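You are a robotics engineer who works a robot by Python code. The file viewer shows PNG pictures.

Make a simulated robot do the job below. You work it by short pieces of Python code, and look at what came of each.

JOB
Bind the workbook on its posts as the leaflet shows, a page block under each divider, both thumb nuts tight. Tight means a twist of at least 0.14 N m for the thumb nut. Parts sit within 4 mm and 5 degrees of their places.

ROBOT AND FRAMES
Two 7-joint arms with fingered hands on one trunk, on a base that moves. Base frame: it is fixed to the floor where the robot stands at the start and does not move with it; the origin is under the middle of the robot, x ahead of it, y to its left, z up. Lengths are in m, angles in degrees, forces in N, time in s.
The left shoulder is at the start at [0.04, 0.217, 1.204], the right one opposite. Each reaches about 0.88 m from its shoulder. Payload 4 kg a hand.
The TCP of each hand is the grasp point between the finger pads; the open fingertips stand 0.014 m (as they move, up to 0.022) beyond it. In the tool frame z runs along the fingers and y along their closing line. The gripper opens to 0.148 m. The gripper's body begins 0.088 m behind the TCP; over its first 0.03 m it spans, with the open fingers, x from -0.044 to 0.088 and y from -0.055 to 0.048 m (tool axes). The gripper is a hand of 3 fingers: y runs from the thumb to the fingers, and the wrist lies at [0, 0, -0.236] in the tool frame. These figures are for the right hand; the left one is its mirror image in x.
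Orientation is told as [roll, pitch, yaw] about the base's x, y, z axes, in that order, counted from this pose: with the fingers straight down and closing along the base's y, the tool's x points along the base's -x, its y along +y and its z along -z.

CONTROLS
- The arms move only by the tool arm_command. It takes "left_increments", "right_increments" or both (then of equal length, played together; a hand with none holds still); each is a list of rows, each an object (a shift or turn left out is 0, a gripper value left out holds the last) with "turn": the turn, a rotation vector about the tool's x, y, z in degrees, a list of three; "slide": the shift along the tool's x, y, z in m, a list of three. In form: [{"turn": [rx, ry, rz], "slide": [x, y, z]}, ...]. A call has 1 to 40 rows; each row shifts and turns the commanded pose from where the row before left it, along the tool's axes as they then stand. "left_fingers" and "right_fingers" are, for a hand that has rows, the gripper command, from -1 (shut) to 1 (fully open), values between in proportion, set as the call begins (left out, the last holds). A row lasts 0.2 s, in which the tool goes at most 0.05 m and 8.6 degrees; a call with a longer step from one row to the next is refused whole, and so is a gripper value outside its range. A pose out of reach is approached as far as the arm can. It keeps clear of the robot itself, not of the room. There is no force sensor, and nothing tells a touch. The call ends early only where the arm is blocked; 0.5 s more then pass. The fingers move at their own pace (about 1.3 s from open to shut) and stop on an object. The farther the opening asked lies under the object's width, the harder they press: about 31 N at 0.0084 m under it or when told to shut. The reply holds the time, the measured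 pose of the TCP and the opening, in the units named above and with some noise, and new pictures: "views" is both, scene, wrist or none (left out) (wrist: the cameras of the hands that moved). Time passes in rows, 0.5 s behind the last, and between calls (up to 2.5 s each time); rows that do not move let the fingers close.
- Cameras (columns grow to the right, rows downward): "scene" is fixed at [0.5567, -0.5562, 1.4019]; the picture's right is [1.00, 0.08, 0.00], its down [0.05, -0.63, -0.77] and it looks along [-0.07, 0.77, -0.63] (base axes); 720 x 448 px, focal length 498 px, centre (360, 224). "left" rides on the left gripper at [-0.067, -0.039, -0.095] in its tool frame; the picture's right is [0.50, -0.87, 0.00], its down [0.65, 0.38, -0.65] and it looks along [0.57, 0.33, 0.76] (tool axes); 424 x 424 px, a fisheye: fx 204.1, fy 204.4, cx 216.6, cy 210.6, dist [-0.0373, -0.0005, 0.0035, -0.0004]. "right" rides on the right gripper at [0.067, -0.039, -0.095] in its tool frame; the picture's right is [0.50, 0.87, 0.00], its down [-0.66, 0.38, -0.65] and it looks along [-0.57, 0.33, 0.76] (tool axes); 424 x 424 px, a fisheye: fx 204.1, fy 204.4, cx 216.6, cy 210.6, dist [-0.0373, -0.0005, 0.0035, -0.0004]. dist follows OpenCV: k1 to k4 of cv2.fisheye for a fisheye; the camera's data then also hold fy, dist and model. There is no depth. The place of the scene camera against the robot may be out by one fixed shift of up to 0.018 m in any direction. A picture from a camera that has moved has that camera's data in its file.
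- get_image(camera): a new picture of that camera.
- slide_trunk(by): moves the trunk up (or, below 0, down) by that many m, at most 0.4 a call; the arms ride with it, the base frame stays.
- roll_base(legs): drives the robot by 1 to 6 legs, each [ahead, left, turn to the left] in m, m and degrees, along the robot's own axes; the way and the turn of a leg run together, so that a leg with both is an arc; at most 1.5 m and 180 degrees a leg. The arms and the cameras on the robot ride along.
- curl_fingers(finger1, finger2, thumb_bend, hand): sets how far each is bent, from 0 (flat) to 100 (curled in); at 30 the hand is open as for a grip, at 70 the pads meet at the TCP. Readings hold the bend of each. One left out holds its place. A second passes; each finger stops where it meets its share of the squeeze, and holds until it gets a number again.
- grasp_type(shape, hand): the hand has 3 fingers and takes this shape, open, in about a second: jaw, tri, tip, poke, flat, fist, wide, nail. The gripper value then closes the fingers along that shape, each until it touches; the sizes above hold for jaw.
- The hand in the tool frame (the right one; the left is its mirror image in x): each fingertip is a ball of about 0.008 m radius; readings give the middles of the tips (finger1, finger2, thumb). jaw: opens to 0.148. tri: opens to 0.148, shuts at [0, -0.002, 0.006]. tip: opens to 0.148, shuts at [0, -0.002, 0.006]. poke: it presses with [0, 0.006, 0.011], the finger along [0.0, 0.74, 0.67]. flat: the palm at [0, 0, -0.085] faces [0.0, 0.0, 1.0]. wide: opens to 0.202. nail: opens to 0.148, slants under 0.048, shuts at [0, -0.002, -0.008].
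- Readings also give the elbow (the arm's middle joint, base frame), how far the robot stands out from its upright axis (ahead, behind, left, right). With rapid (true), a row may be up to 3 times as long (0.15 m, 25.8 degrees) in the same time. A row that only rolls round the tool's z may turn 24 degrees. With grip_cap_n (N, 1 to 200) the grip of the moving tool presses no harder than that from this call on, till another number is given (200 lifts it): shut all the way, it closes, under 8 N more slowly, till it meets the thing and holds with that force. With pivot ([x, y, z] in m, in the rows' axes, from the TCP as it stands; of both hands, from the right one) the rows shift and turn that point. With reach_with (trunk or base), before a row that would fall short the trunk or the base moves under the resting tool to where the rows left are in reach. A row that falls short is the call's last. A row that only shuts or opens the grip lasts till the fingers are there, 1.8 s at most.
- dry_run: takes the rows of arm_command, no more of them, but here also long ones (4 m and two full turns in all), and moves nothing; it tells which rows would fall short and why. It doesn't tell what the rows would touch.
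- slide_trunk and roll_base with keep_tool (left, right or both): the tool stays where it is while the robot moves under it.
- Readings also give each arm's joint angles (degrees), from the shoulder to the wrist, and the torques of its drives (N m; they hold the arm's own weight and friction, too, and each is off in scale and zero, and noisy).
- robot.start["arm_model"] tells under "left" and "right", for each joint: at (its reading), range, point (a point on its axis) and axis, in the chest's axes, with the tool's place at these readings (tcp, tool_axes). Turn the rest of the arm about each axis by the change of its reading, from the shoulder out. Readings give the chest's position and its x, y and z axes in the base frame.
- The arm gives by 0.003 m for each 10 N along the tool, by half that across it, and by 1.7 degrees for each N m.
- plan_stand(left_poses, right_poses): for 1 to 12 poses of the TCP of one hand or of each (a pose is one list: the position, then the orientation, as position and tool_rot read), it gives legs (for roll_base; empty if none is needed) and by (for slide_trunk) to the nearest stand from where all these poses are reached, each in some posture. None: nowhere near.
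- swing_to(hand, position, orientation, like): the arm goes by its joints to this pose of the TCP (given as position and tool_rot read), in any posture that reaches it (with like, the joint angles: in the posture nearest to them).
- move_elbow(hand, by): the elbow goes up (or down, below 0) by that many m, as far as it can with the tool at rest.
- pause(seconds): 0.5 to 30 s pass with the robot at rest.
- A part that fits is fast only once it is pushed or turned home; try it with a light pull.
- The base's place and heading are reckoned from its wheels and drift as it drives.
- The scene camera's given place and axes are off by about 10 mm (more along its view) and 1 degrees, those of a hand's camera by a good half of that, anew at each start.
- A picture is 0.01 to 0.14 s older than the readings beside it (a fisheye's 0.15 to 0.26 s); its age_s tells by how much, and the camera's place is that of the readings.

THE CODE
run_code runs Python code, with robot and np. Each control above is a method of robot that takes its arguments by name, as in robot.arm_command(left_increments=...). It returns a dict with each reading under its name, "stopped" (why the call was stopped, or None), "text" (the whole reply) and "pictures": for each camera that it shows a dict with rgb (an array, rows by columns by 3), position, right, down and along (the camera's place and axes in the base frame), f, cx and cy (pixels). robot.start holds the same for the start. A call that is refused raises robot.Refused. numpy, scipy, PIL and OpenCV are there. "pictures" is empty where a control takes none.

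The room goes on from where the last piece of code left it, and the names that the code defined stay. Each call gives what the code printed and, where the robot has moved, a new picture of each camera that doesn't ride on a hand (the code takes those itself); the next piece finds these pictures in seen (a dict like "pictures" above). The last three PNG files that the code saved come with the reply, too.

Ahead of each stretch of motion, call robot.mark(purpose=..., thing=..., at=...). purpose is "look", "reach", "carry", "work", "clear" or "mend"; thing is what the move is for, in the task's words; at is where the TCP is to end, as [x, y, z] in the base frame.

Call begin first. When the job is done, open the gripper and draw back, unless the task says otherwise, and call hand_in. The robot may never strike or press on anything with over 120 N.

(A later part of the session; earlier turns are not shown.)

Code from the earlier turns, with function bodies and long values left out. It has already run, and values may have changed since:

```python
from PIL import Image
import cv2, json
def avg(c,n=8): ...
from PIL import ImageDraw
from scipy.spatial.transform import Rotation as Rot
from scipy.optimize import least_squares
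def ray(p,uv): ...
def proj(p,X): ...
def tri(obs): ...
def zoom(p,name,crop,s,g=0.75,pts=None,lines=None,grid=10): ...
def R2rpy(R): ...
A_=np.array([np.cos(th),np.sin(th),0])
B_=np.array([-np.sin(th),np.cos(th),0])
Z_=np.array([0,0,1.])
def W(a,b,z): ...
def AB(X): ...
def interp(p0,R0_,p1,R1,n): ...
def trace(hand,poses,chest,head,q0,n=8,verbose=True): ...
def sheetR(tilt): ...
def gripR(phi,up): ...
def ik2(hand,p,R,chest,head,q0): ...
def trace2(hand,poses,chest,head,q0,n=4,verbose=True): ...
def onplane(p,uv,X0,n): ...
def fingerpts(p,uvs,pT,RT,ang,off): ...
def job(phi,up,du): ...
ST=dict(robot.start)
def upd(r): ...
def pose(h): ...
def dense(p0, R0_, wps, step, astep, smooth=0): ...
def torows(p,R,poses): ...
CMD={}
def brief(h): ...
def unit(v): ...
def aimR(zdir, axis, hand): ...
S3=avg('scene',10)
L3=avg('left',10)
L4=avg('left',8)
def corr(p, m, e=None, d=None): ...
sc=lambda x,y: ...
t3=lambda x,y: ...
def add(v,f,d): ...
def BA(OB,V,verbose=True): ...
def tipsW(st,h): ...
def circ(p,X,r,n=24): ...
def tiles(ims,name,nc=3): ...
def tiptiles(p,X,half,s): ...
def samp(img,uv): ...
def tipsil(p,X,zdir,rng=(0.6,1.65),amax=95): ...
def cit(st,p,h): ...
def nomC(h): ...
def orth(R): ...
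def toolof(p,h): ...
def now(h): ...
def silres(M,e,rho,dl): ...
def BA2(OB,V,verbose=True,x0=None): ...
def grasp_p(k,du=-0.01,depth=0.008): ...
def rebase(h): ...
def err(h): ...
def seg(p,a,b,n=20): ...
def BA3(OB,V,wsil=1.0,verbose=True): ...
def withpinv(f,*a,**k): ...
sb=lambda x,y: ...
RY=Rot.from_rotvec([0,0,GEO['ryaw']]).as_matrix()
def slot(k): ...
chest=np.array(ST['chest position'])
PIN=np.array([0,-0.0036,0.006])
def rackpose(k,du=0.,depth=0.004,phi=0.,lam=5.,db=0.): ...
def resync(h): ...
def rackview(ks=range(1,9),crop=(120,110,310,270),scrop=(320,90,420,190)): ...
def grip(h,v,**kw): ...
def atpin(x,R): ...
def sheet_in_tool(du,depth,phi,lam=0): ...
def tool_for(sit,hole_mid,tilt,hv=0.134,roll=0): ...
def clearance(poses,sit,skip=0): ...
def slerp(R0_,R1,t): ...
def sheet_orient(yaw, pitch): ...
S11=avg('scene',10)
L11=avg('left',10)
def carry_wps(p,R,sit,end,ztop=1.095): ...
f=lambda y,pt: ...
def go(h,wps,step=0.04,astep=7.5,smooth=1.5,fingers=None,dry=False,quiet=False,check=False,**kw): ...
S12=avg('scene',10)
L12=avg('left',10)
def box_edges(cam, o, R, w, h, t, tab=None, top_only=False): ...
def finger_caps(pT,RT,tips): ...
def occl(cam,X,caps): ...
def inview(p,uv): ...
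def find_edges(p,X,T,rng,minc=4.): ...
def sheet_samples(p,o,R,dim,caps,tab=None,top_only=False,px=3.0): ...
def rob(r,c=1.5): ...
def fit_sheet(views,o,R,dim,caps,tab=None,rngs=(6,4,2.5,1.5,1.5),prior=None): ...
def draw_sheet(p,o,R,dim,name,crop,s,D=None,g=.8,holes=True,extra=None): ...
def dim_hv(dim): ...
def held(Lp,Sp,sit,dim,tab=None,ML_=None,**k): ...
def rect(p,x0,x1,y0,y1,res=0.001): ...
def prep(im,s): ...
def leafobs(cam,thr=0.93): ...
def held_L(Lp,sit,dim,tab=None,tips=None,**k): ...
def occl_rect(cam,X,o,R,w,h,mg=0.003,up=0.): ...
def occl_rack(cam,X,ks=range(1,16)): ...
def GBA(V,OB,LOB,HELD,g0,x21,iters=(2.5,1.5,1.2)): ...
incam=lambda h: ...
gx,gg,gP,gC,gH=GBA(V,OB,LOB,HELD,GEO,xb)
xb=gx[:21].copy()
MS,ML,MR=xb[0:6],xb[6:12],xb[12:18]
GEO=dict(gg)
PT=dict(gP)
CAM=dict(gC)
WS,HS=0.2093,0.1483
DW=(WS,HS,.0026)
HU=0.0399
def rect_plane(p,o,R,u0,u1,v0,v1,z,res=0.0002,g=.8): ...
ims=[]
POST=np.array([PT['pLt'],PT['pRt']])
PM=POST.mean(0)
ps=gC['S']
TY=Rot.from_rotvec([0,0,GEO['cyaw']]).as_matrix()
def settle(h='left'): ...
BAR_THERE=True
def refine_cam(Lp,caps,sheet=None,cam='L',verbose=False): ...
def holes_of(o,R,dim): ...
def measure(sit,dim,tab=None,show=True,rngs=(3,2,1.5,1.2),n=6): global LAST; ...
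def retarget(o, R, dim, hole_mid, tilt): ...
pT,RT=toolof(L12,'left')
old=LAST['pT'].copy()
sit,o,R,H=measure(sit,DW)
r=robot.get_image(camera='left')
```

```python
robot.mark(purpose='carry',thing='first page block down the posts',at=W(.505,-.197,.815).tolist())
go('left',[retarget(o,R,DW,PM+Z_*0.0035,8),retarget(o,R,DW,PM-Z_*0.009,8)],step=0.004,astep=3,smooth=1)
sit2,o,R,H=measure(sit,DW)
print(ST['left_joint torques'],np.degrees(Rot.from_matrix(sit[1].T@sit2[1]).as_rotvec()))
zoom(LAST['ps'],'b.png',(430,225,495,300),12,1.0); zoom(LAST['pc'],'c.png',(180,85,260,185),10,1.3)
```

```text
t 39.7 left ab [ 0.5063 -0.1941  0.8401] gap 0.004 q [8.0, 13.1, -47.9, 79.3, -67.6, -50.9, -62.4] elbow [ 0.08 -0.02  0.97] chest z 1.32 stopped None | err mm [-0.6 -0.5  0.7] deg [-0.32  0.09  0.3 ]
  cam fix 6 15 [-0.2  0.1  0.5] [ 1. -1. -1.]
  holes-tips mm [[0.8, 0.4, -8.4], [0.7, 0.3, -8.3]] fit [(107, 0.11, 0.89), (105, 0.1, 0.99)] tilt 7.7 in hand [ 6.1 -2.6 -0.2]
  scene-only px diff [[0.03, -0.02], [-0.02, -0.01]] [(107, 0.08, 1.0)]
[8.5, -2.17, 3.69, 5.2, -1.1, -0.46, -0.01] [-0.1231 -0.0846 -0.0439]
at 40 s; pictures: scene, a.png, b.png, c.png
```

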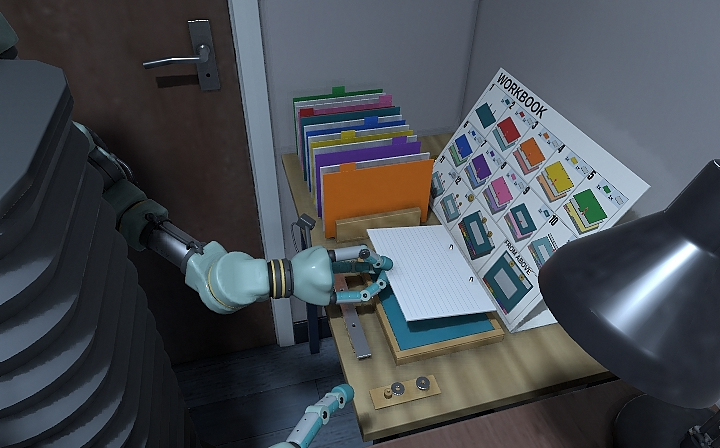

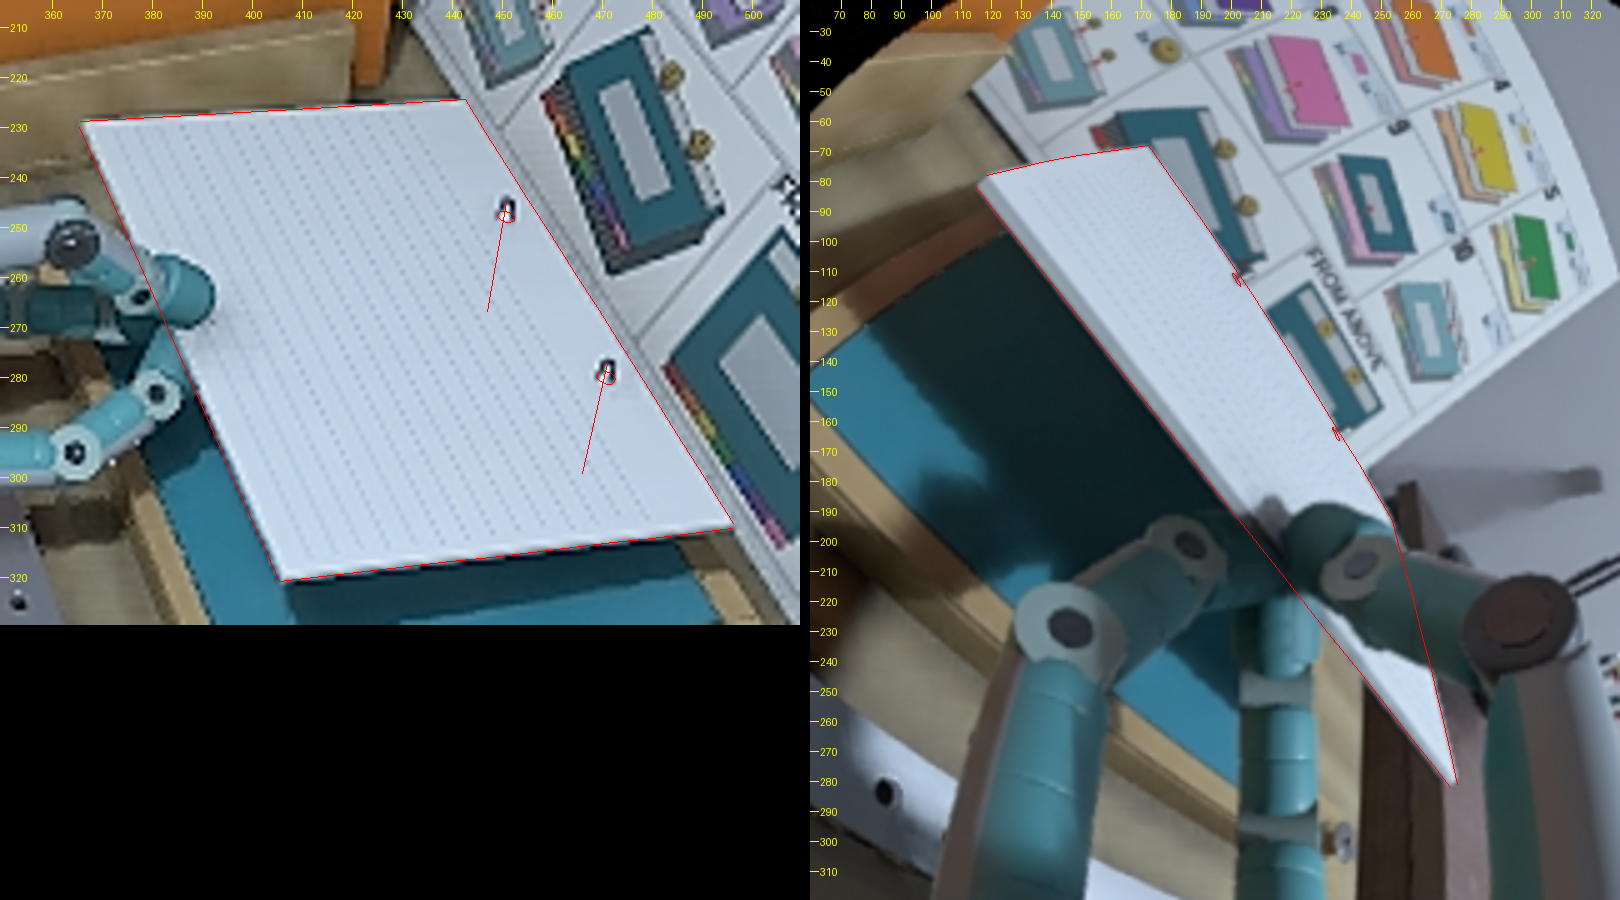

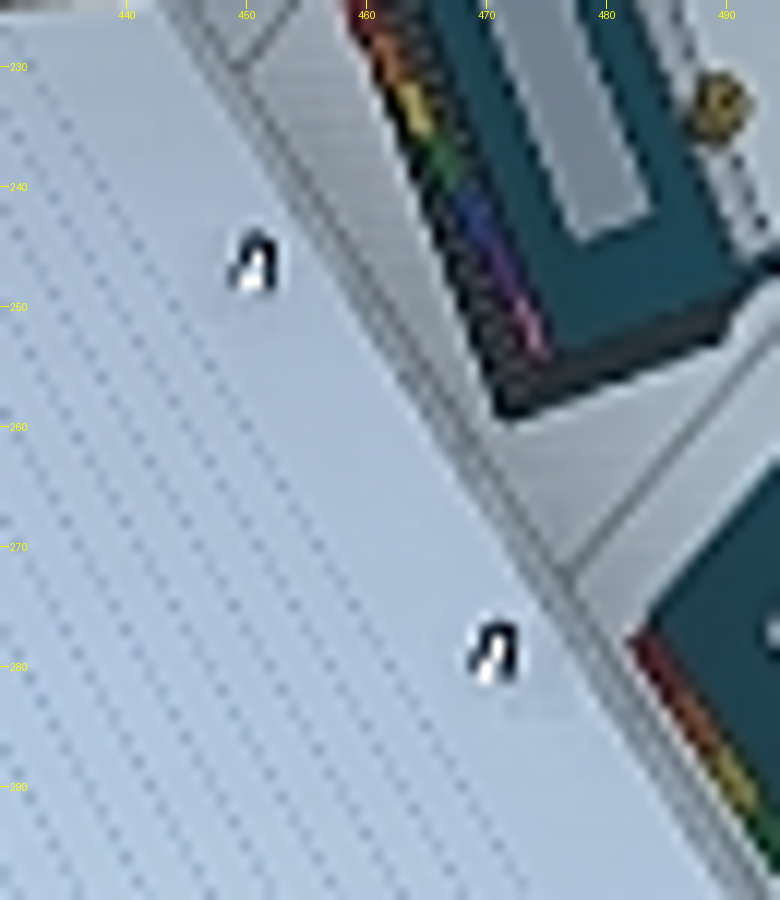

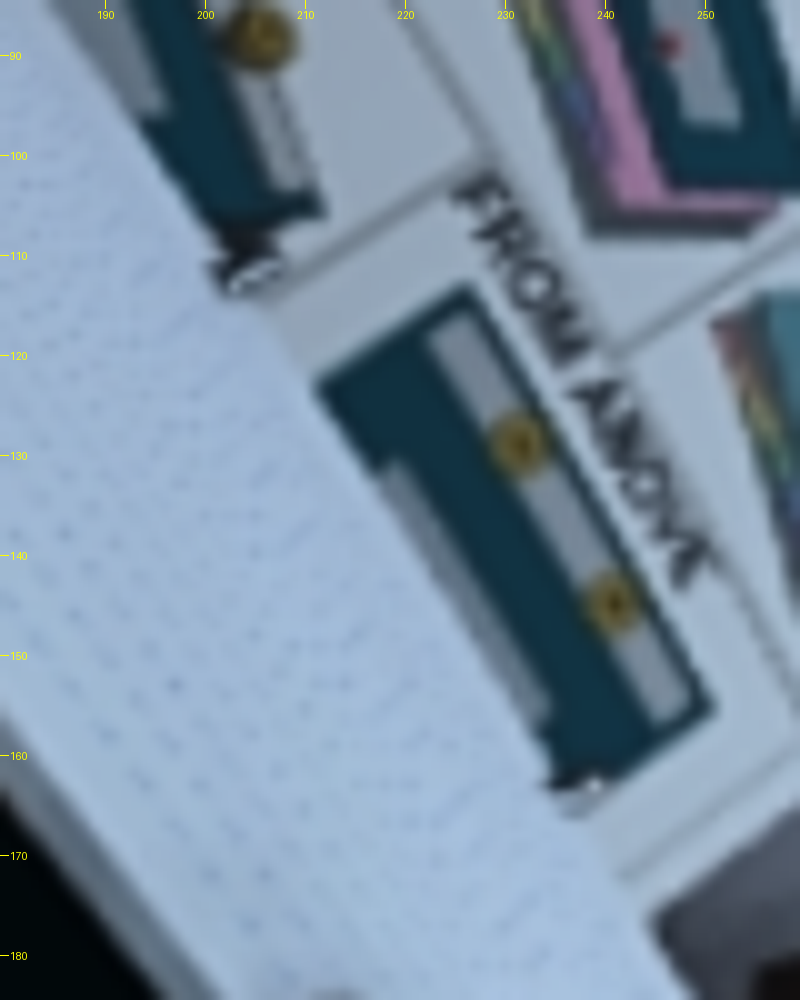

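```python
go('left',[retarget(o,R,DW,PM-Z_*0.038,8)],step=0.007,astep=3,smooth=1)
sit3,o,R,H=measure(sit2,DW)
print(ST['left_joint torques'],np.degrees(Rot.from_matrix(sit2[1].T@sit3[1]).as_rotvec()))
zoom(avg('right',6),'c.png',(150,130,330,280),6,0.7)
```

```text
t 41.4 left ab [ 0.5059 -0.1962  0.8107] gap 0.004 q [10.3, 12.6, -52.3, 71.4, -70.3, -54.0, -53.0] elbow [ 0.09 -0.03  0.97] chest z 1.3196 stopped None | err mm [-0.3 -2.   0.3] deg [-0.24 -0.    0.11]
  cam fix 7 13 [-0.2 -0.2  0.4] [ 0.5  0.2 -1.7]
  holes-tips mm [[-0.1, -0.2, -37.6], [-0.4, -0.3, -37.6]] fit [(107, 0.16, 0.86), (102, 0.11, 0.99)] tilt 7.9 in hand [ 6.4 -2.5 -0.5]
  scene-only px diff [[-0.03, 0.04], [-0.0, 0.02]] [(106, 0.07, 1.0)]
[8.98, -1.11, 3.71, 4.84, -0.95, -0.62, -0.01] [0.0051 0.1285 0.1898]
at 41 s; pictures: scene, a.png, c.png
```

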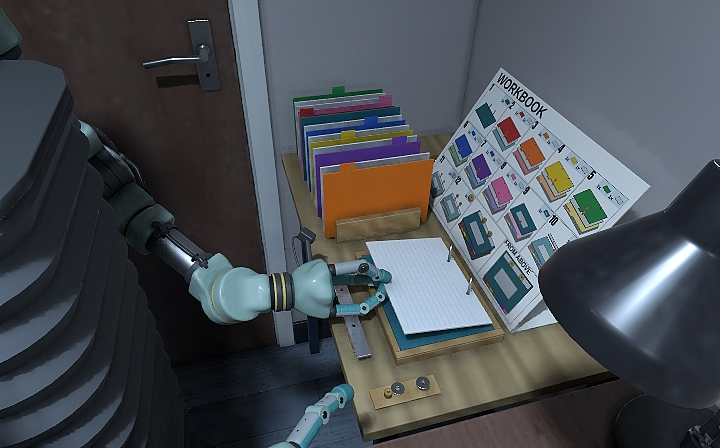

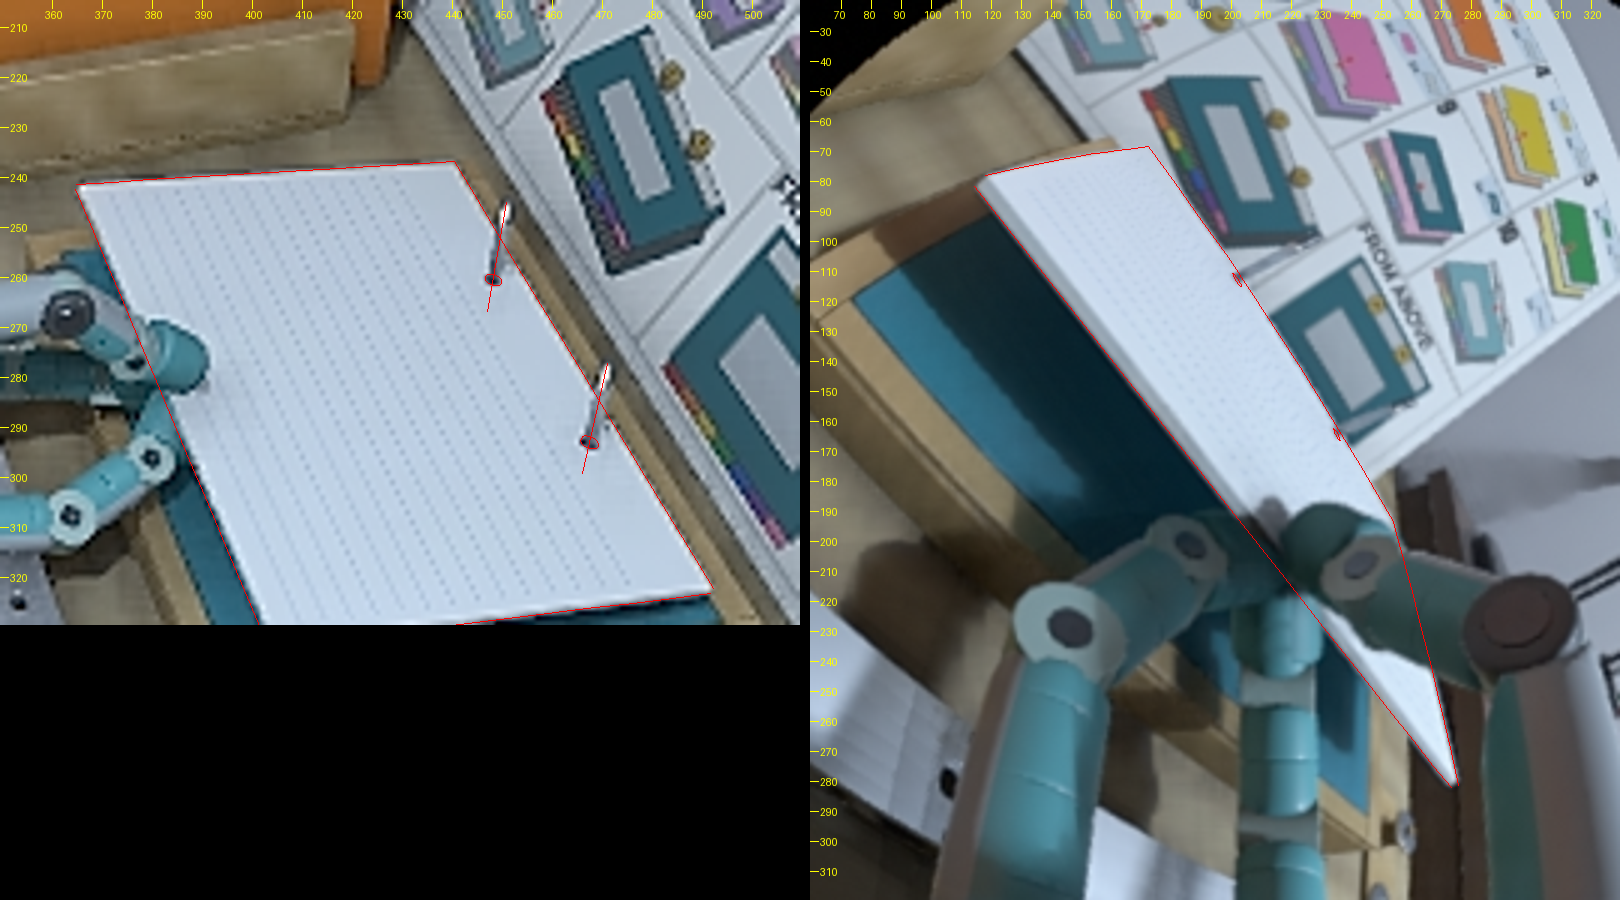

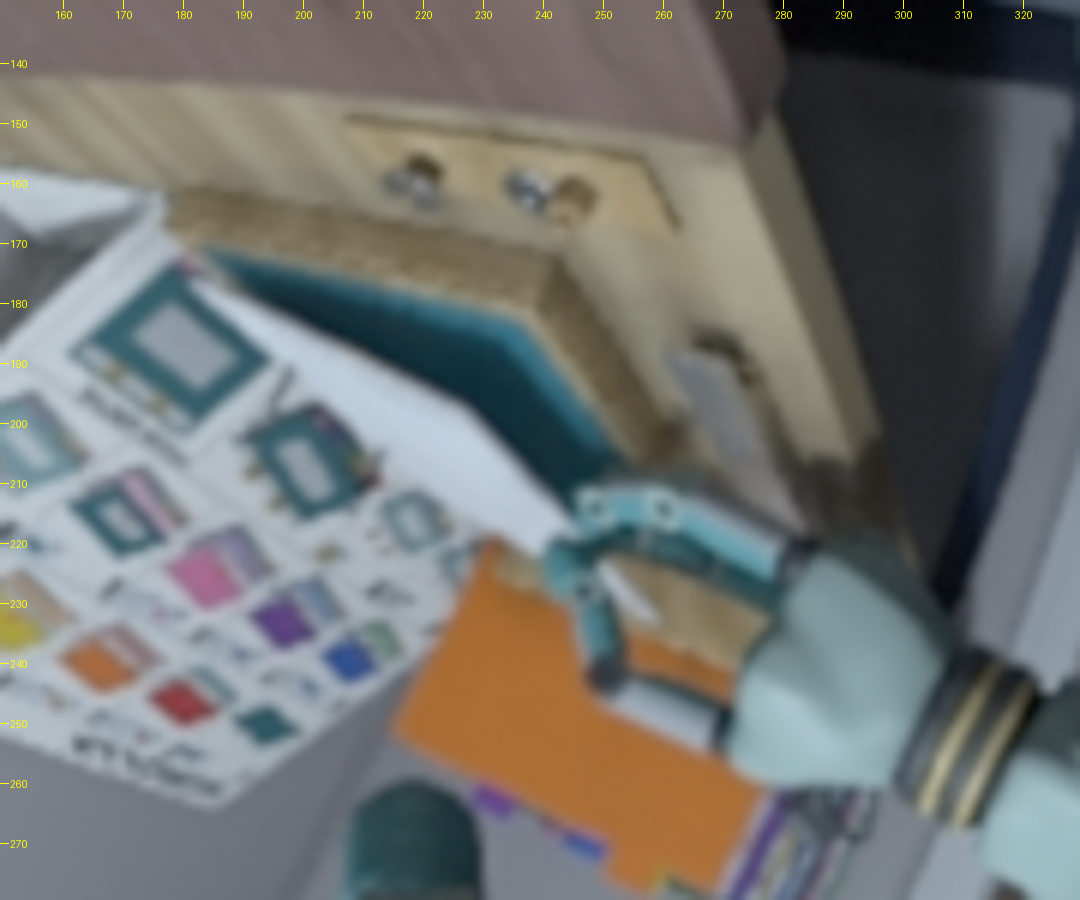

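```python
robot.mark(purpose='clear',thing='first page block',at=W(.47,-.195,.835).tolist())
def release(open_=-0.78,back=0.028):
    p,R=CMD['left']; zt=R[:,2]
    rows=[{'slide':[0,0,0]}]*2
    poses=[(p,R)]*2+dense(p,R,[(p-zt*back+Z_*0.004,R,0.009),(p-zt*(back+0.012)+Z_*0.022,R,0.015)],0.01,5,1)
    r=upd(robot.arm_command(left_increments=torows(p,R,poses),left_fingers=open_)); CMD['left']=poses[-1]; brief('left')
release()
S13=avg('scene',6); L13=avg('left',6)
zoom(S13,'a.png',(330,210,530,380),6,0.9); zoom(L13,'b.png',(0,0,424,424),3,0.8,grid=20)
```

```text
t 45.0 left ab [ 0.4658 -0.1957  0.8381] gap 0.0174 q [13.0, 20.7, -67.4, 84.7, -52.2, -70.7, -53.8] elbow [0.1  0.02 0.98] chest z 1.32 stopped None | err mm [-0.7 -1.7  1. ] deg [-0.04  0.2   0.11]
at 45 s; pictures: scene, a.png, b.png
```

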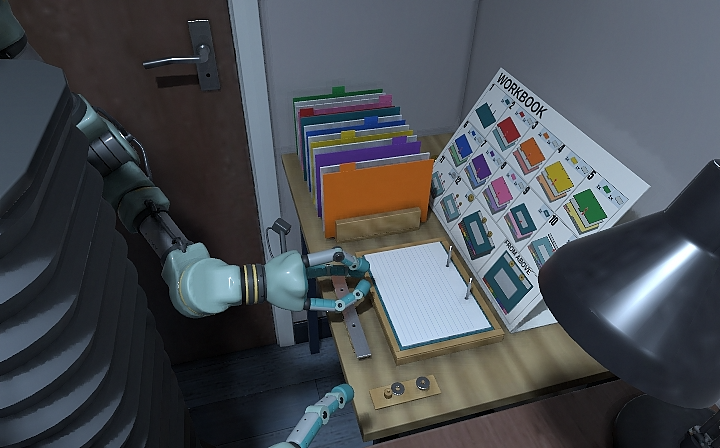

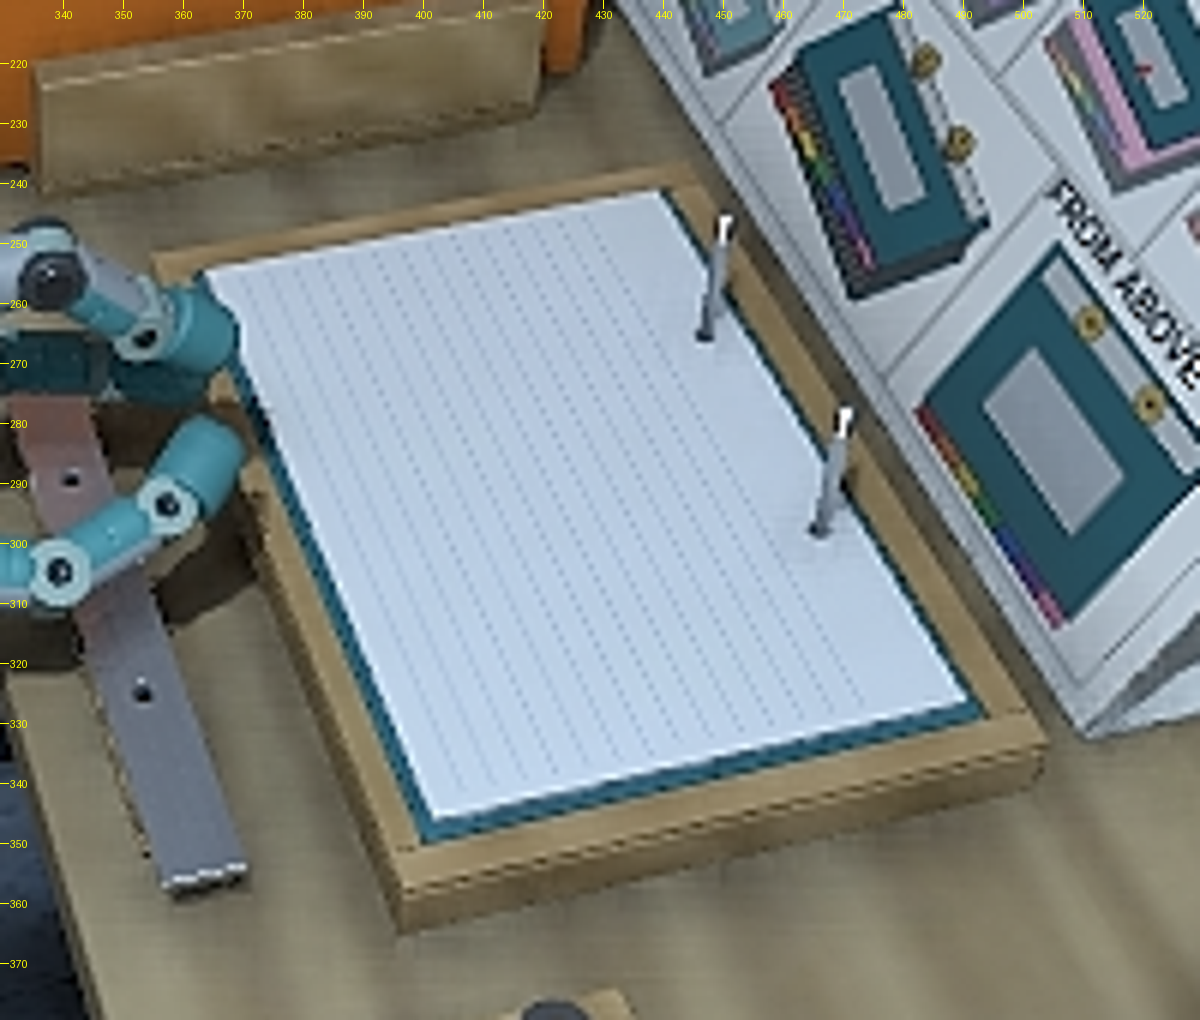

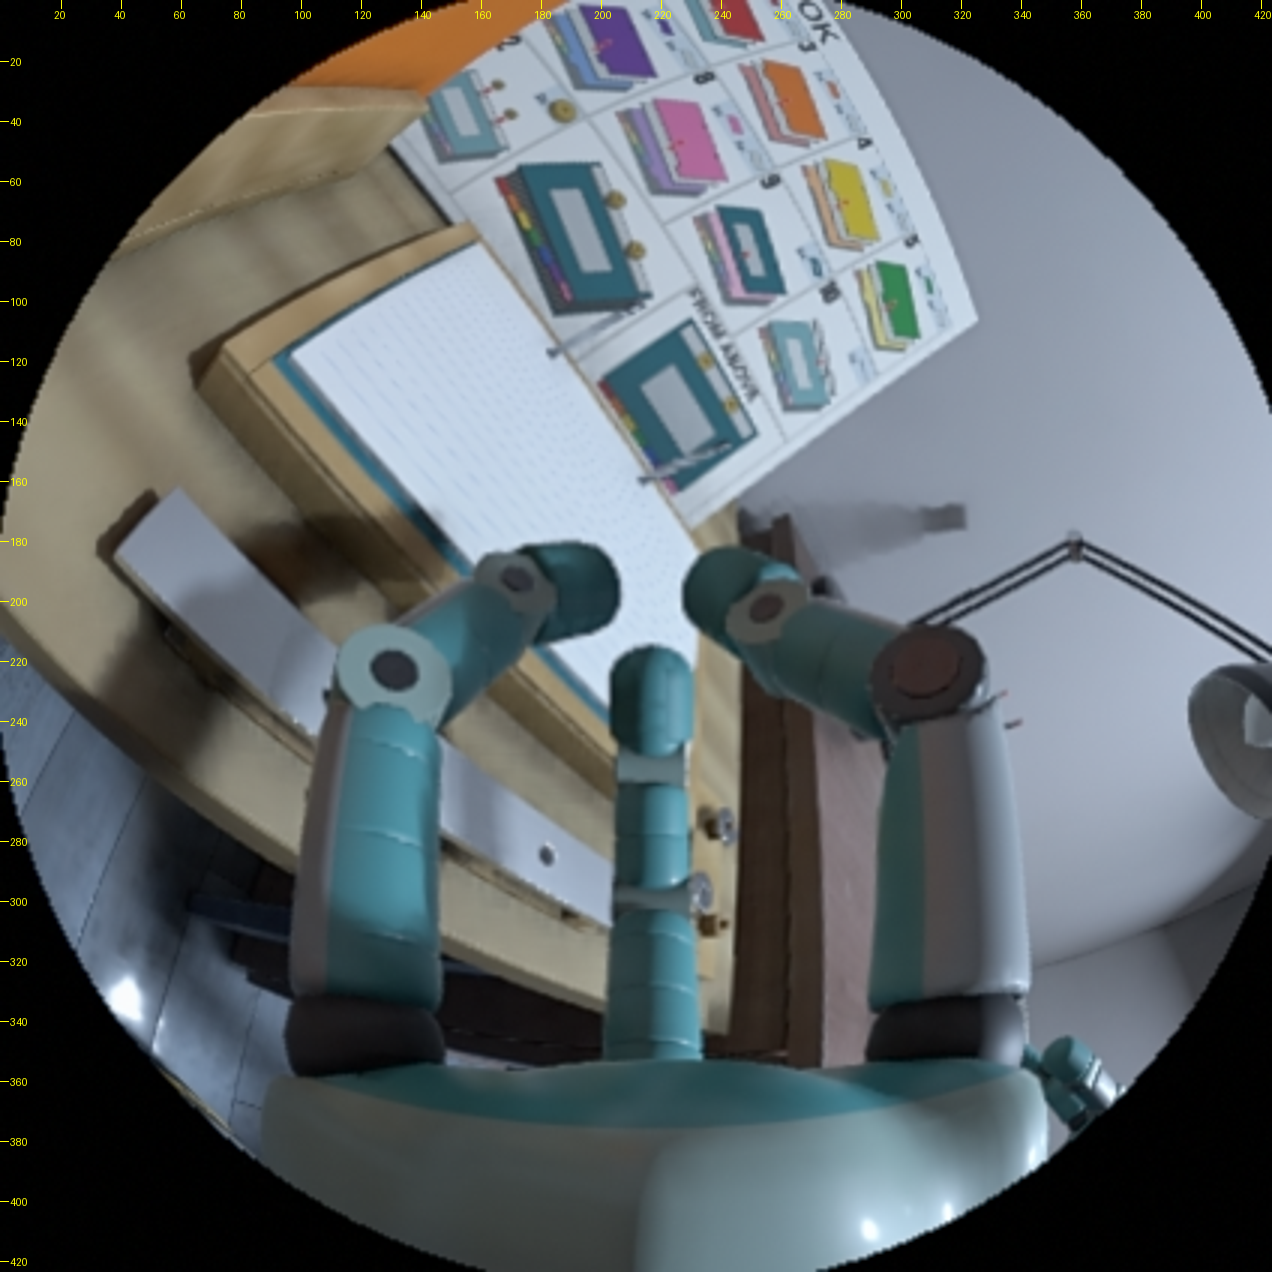

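```python
zoom(S3,'a.png',(130,0,290,120),7,0.7); zoom(L3,'b.png',(110,190,230,310),8,0.7); zoom(L4,'c.png',(350,150,424,270),8,0.7)
```

```text
at 45 s; pictures: a.png, b.png, c.png
```

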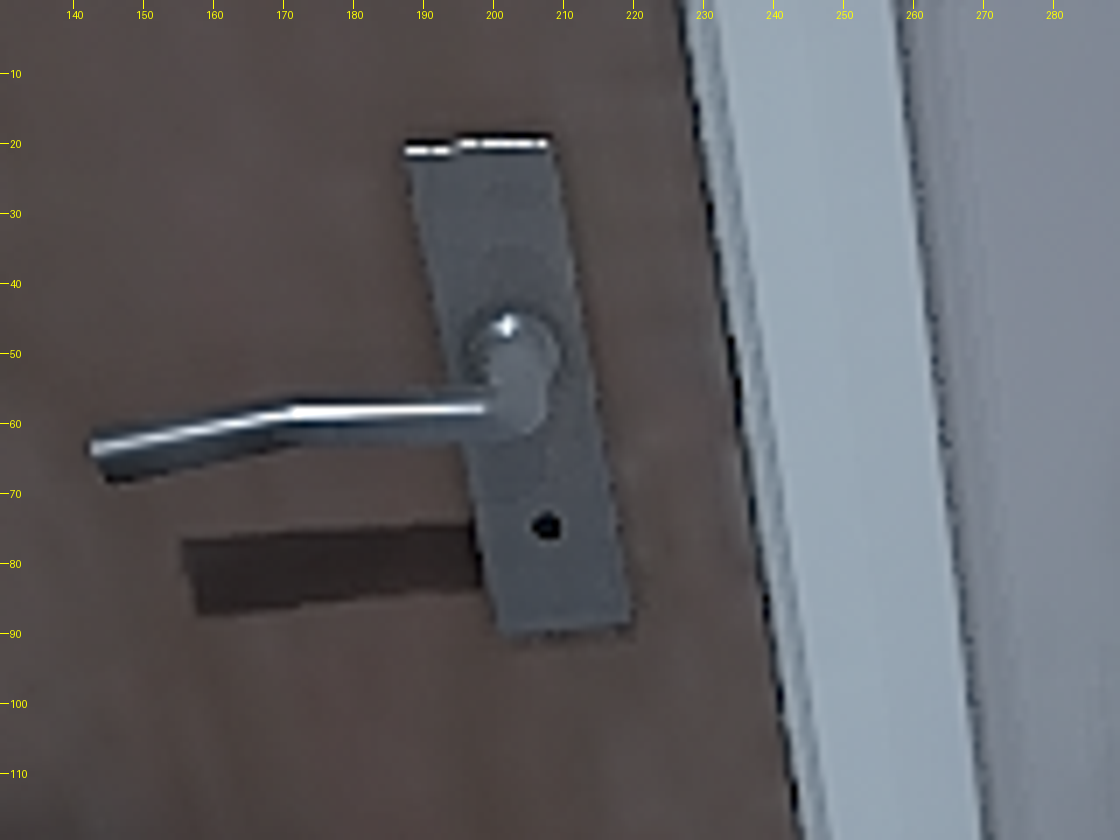

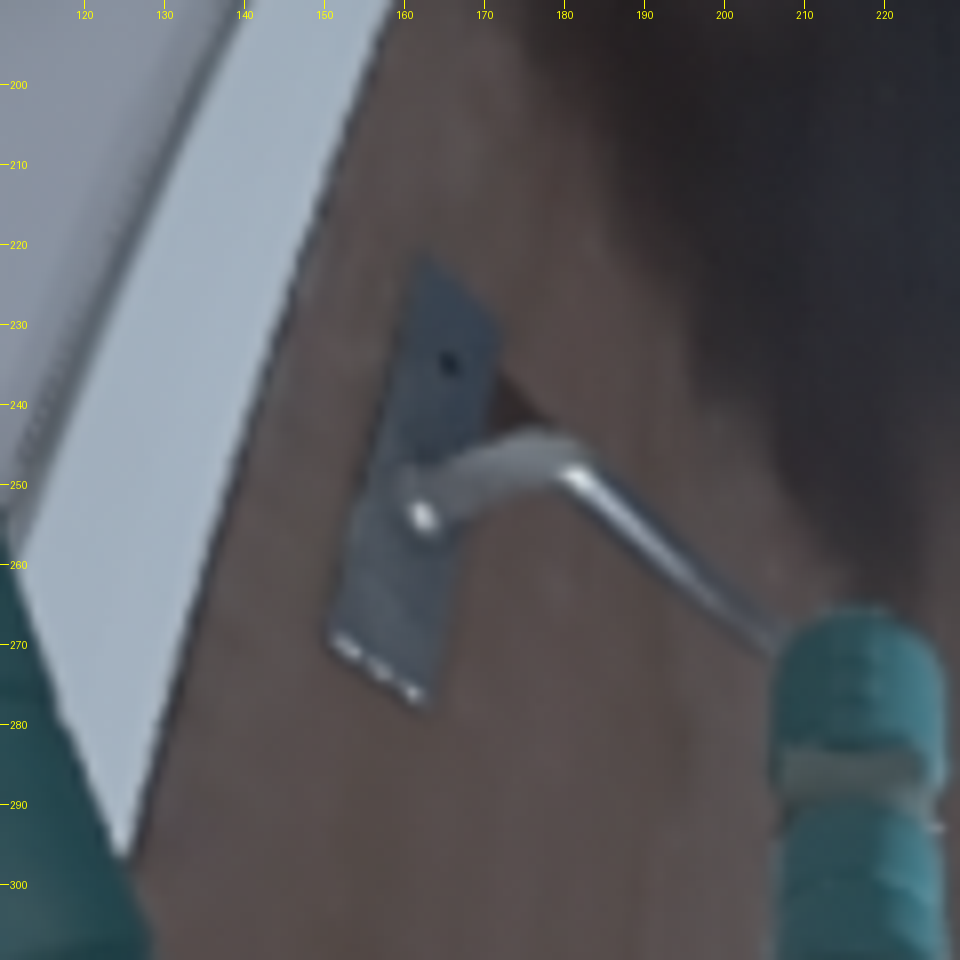

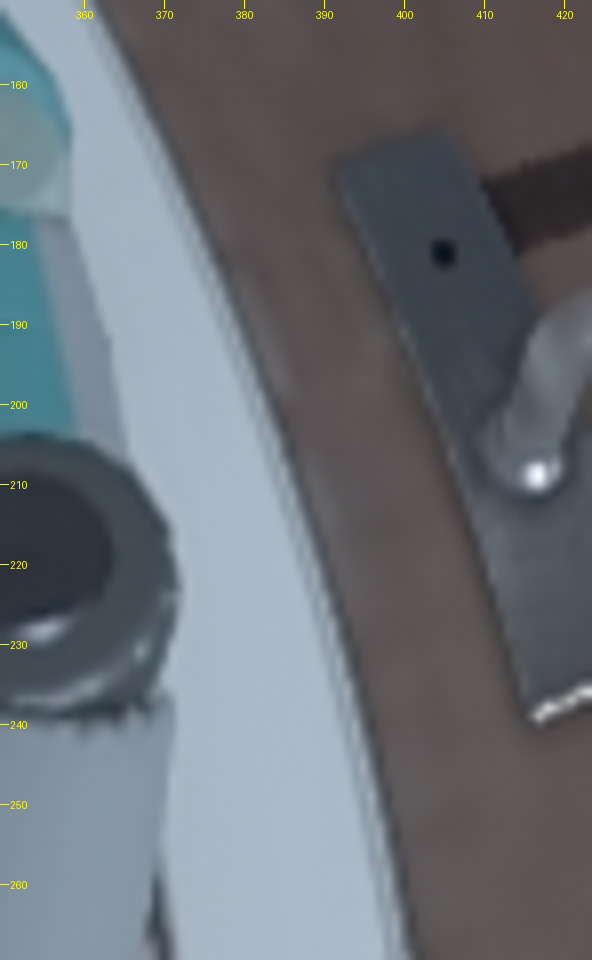

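```python
X,e=tri([(CAM['S'],(207.5,74.6)),(CAM['L3'],(165.5,234.8)),(CAM['L4'],(404.8,181))]); print('keyhole',AB(X),e)
X,e=tri([(CAM['S'],(203.5,58)),(CAM['L3'],(180,247))]); print('handle bend',AB(X),e)
for uv in [(258,10),(269,110)]:
  for uv2 in [(140,191),(112,260)]:
    pass
# door frame: outer front edge as a vertical line seen from two cameras
def vline(obs):
    A=[];b=[]
    for p,uv in obs:
        d=ray(p,uv); n=unit(np.cross(d,Z_)); A.append(n[:2]); b.append(n[:2]@p['position'][:2])
    return AB(np.r_[np.linalg.lstsq(np.array(A),np.array(b),rcond=None)[0],0])
print('frame',vline([(CAM['S'],(258,10)),(CAM['S'],(269,110)),(CAM['L3'],(141,191)),(CAM['L3'],(112,259))]))
print('wall corner',vline([(CAM['S'],(471,10)),(CAM['S'],(462,110)),(CAM['L4'],t3(503,1000)),(CAM['L4'],t3(545,650)),(CAM['L11'],t3(1200,640)),(CAM['L5'],t3(1200,650))]))
def slot(k): return W(0.5505,0.0304,0.9177)+RY@B_*0.02238*(k-3)
RY=Rot.from_rotvec([0,0,0.012]).as_matrix(); RS_rack=RY@np.array([A_,Z_,np.cross(A_,Z_)]).T
def reach_wps(k,du,depth,phi,lam,above=0.018):
    Rts=gripR(phi,True).T; f=lambda y,pt:sheet_orient(y,pt)@Rts.T
    p,R=CMD['left']; s=AB(p); pre=rackpose(k,du,depth-above,phi,lam); e=AB(pre[0]+pre[1]@PIN)
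    mix=lambda t:s[0]+(e[0]-s[0])*t
    return [atpin(W(mix(.3)+.01,s[1]+.04,0.93),f(-88,62)),atpin(W(mix(.7)+.01,min(-.04,e[1]-.06)+.25*(e[1]-.03),0.995),f(-65,35)),atpin(W(e[0],e[1]-.02,0.985),f(-12,6)),pre]
DD=(WS,HS,0.0012)
TAB={1:1,4:5,6:2,8:4,11:0,12:6,15:3}; tabu=lambda k:(TAB[k]-3)*WS/7
w=reach_wps(11,-0.086,-0.009,0,0)
q=trace2('left',w,chest,19.9,ST['left_joint angles'],n=5)[0]
go('left',w,dry=True)
```

```text
keyhole [0.2704 0.3464 0.963 ] [array([-0.2,  0. ]), array([0.4, 0.5]), array([-0.8,  0. ])]
handle bend [0.2708 0.291  1.0206] [array([-0.3, -0.3]), array([-0. , -0.3])]
frame [0.3922 0.3367 0.    ]
wall corner [0.8834 0.3515 0.    ]
[ 0.468 -0.154  0.93 ] [ 15.  28. -53. 118.   0. -87. -90.] 0.0 26 elbow [0.11 0.07 1.  ] wrist [ 0.26 -0.16  1.04]
[0.468 0.002 0.998] [  24.   29.  -22.  123.   67. -142.  -73.] 0.0 18 elbow [0.16 0.09 1.04] wrist [ 0.35 -0.06  1.19]
[0.462 0.184 0.991] [  59.   61.  -60.   84.  106. -111.  -46.] 0.0 26 elbow [0.18 0.22 1.23] wrist [0.46 0.16 1.22]
[0.462 0.205 0.951] [  55.   59.  -59.   72.  106. -103.  -48.] 0.0 54 elbow [0.18 0.22 1.22] wrist [0.46 0.2  1.19]
19 every row is in reach
at 45 s; pictures: scene
```

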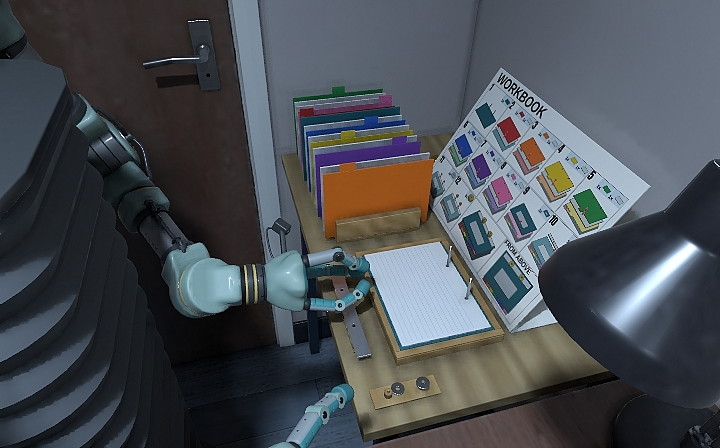

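```python
robot.mark(purpose='reach',thing='red divider',at=rackpose(11,-0.088,-0.009,0,0)[0].tolist())
w=reach_wps(11,-0.088,-0.009,0,0,above=0.022)
go('left',w,fingers=-0.86,smooth=2,check=True)
print(ST['left_fingertips'])
def rackview(ks,crop=(120,110,310,270),name='a.png'):
    err('left')
    L=avg('left',6); S=avg('scene',6)
    pc=corr(L,ML); pT,RT=toolof(L,'left'); X=pT+np.array(ST['left_fingertips'])@RT.T
    print('tips',AB(X).tolist())
    ls=[seg(pc,slot(k)-RY@A_*.1046-Z_*.0029+(k==10)*Z_*.008,slot(k)+RY@A_*.1046-Z_*.0029+(k==10)*Z_*.008) for k in ks]
    ps=corr(S,MS); c=proj(ps,X.mean(0)).astype(int)
    tiles([zoom(pc,None,(20,0,424,350),2,0.6,lines=ls+[circ(pc,x,.008) for x in X],grid=20),zoom(ps,None,(c[0]-40,c[1]-40,c[0]+40,c[1]+30),10,0.7,lines=[circ(ps,x,.008) for x in X])],name,2)
    return L,S
L14,S14=rackview(range(8,16))
```

```text
t 49.6 left ab [0.4603 0.2039 0.9534] gap 0.012 q [50.3, 8.5, 49.1, 75.2, 27.2, -149.7, -83.3] elbow [ 0.3  -0.    1.11] chest z 1.3195 stopped None | err mm [-0.1 -0.9 -1.3] deg [-0.    0.2   0.01]
[[-0.0123, 0.0064, 0.0066], [0.0114, 0.0059, 0.006], [0.0, -0.0125, 0.0048]]
settled err mm [-1.3 -1.7 -0.2] deg [-0.17  0.31  0.09]
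tips [[0.44683013126495535, 0.1965253834193089, 0.9479429584418484], [0.4705240731669169, 0.19734690415622577, 0.9484143614809635], [0.4588831311847419, 0.21559501582199428, 0.9496205498581585]]
at 50 s; pictures: scene, a.png
```

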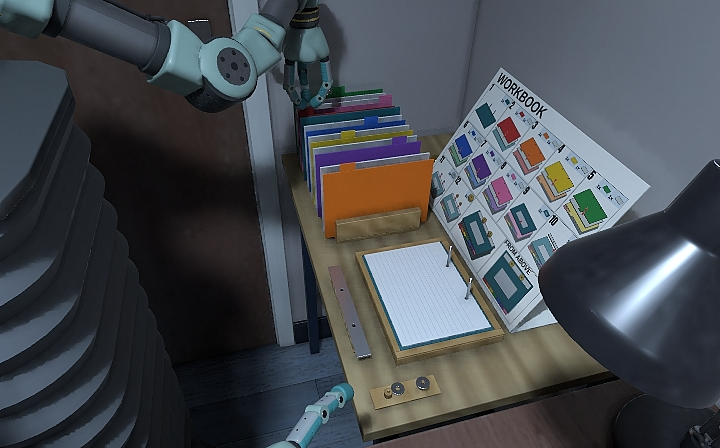

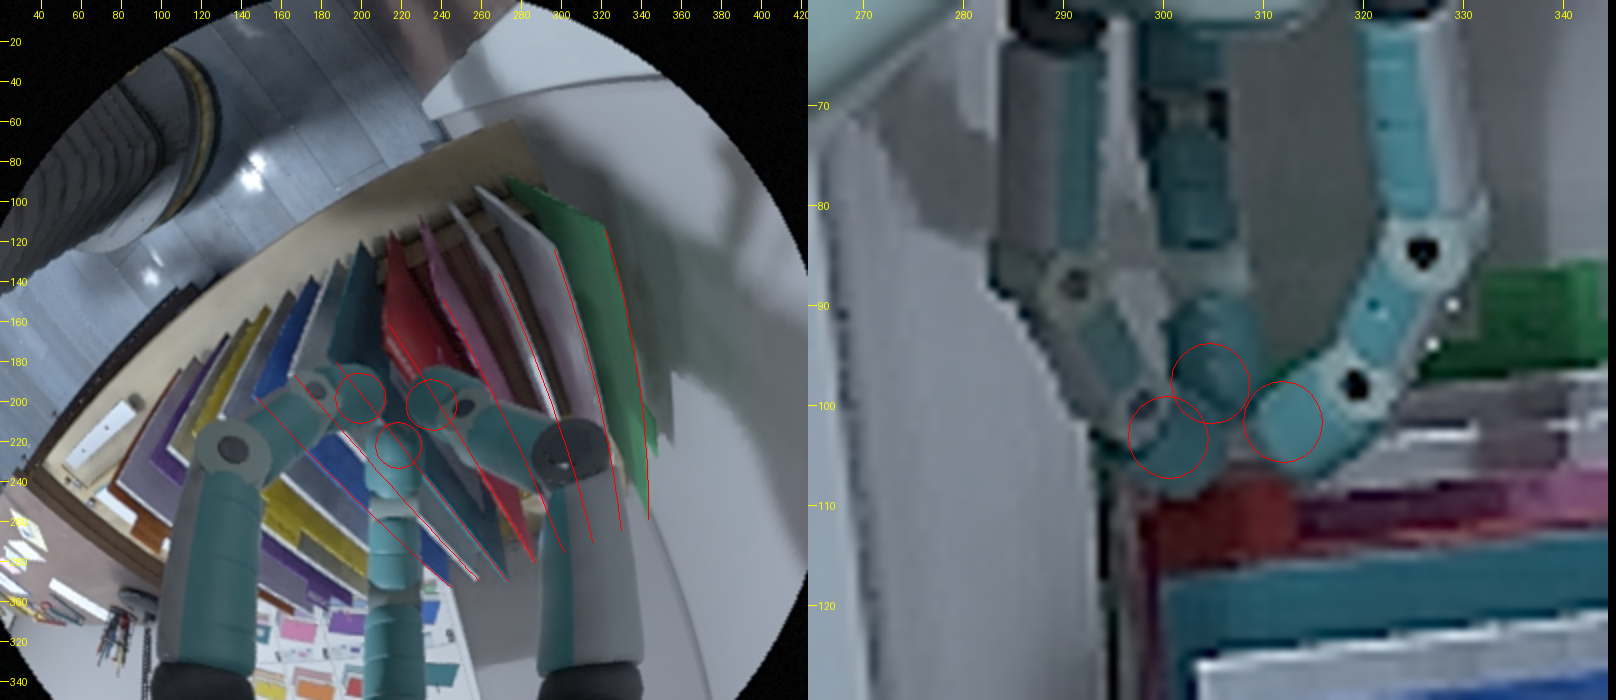

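```python
def carry_wps(pin,R,sit,end,lift=0.18):
    o,Rts=sit; pe,Re=end; tb=AB(pin); eb=AB(pe+Re@PIN); zt=tb[2]+lift
    f=lambda y,pt:sheet_orient(y,pt)@Rts.T
    L=tb[1]-eb[1]; bb=lambda t:tb[1]-L*t; aa=lambda t:tb[0]+(eb[0]-tb[0])*t
    return [atpin(pin+Z_*0.008,R)+(0.008,),atpin(pin+Z_*0.03,f(0,0))+(0.015,),atpin(W(tb[0],tb[1],zt),f(0,0)),
            atpin(W(aa(.1),bb(.10),zt+.008),f(-22,9)),
            atpin(W(aa(.25),bb(.27),zt),f(-55,26)),
            atpin(W(aa(.5),bb(.58),zt-.03),f(-80,52)),
            atpin(W(aa(.9)-.008,bb(.96),1.0),f(-88,71)),atpin(W(eb[0]-.003,eb[1],eb[2]+.03),Re),(pe,Re,0.015)]
def plan_carry(k,du,depth,phi,lam,dim,hover=0.012,verbose=True):
    g=rackpose(k,du,depth,phi,lam); sit=sheet_in_tool(du,depth+(dim[1]-HS),phi); sit=(sit[0]+[0.0007,0.001,0],sit[1])
    end=tool_for(sit,PM+Z_*hover,8,hv=dim[1]-dim_hv(dim))
    w=carry_wps(g[0]+g[1]@PIN,g[1],sit,end)
    if verbose:
        c=clearance(dense(*g,w,0.035,7,1.5),sit); print(c.round(3).T[[0,1,3]])
    return g,sit,end,w
g,sit,end,w=plan_carry(11,-0.088,-0.009,0,0,DD,0.018)
go('left',[g]+w,step=0.035,astep=7,dry=True)
```

```text
[[ 0.     0.     0.     0.     0.     0.     0.     0.011  0.016  0.019  0.022  0.023  0.023  0.024  0.025  0.027  0.029  0.03   0.032  0.035  0.039
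   0.04   0.034  0.027  0.022  0.04   0.053  0.059  0.064  0.066  0.066  0.066]
 [ 0.028  0.033  0.04   0.053  0.07   0.087  0.103  0.114  0.116  0.118  0.12   0.122  0.123  0.126  0.13   0.134  0.136  0.137  0.137  0.139  0.142
   0.144  0.139  0.134  0.129  0.124  0.113  0.099  0.086  0.076  0.069  0.066]
 [ 0.21   0.21   0.21   0.21   0.21   0.21   0.21   0.207  0.207  0.206  0.204  0.202  0.198  0.193  0.187  0.179  0.167  0.149  0.128  0.106  0.083
   0.057  0.026 -0.006 -0.039 -0.068 -0.083 -0.089 -0.094 -0.096 -0.096 -0.096]]
32 left hand would fall short: row 31 (row 31: the arm would meet the robot's body; short by 0.009 m and 0.0 degrees; another posture of the arm reaches the last pose; with reach_with the robot looks for a place from which the rows are in reach)
at 50 s; pictures: scene
```

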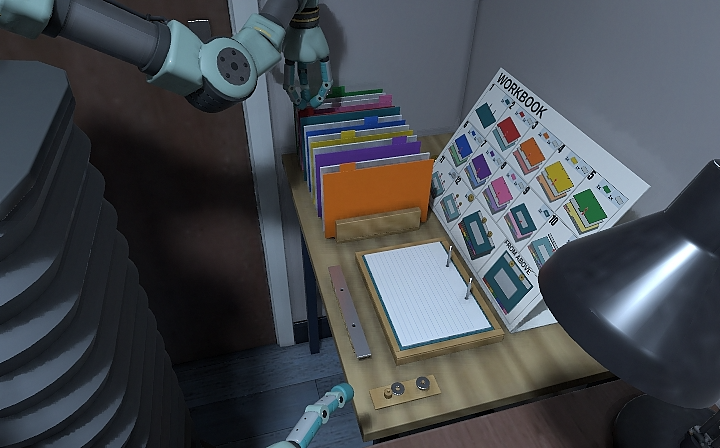

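```python
def aim(h,target):
    # commanded pose that brings the arm, as it now errs, to the target
    p,R=now(h); pc_,Rc_=CMD[h]
    return target[0]+(pc_-p),target[1]@R.T@Rc_
def pinch(k,du,depth,phi,lam,db=0.):
    t=aim('left',rackpose(k,du,depth,phi,lam,db)); p,R=CMD['left']
    go('left',[(t[0]+Z_*0.013,t[1]),t],step=0.005,astep=3,smooth=1)
    grip('left',-1)
pinch(11,-0.088,-0.009,0,0)
L15,S15=rackview(range(8,16))
p,R=CMD['left']; w=carry_wps(p+R@PIN,R,sit,end)
for st_,as_ in[(0.035,7),(0.03,6)]: go('left',w,step=st_,astep=as_,dry=True)
```

```text
t 51.8 left ab [0.4626 0.2046 0.9328] gap 0.012 q [47.5, 9.7, 47.1, 72.7, 28.0, -144.8, -83.9] elbow [0.28 0.   1.09] chest z 1.3195 stopped None | err mm [ 0.9 -1.8 -0.1] deg [-0.18  0.51  0.1 ]
t 52.9 left ab [0.4619 0.2039 0.9321] gap 0.0032 q [47.4, 9.6, 47.0, 72.8, 28.0, -144.7, -83.8] elbow [0.28 0.   1.09] chest z 1.3195 stopped None | err mm [ 0.2 -2.5 -0.8] deg [-0.28  0.6   0.1 ]
   tips [[-0.0037, 0.0026, 0.0051], [0.0055, 0.0029, 0.0043], [-0.0001, -0.0078, 0.0042]] [71.0, 71.0, 69.0] tq [15.53, 6.3, -1.0, 4.57, -0.29, 0.05, -0.05]
settled err mm [-1.  -2.1 -2.6] deg [-0.27  0.5   0.14]
tips [[0.45700630019693184, 0.20162862147580268, 0.9252448135006601], [0.46621213431790465, 0.20144970081163682, 0.9260133221428156], [0.46047362560548666, 0.21207603332425204, 0.9261161573937761]]
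32 every row is in reach
36 every row is in reach
at 53 s; pictures: scene, a.png
```

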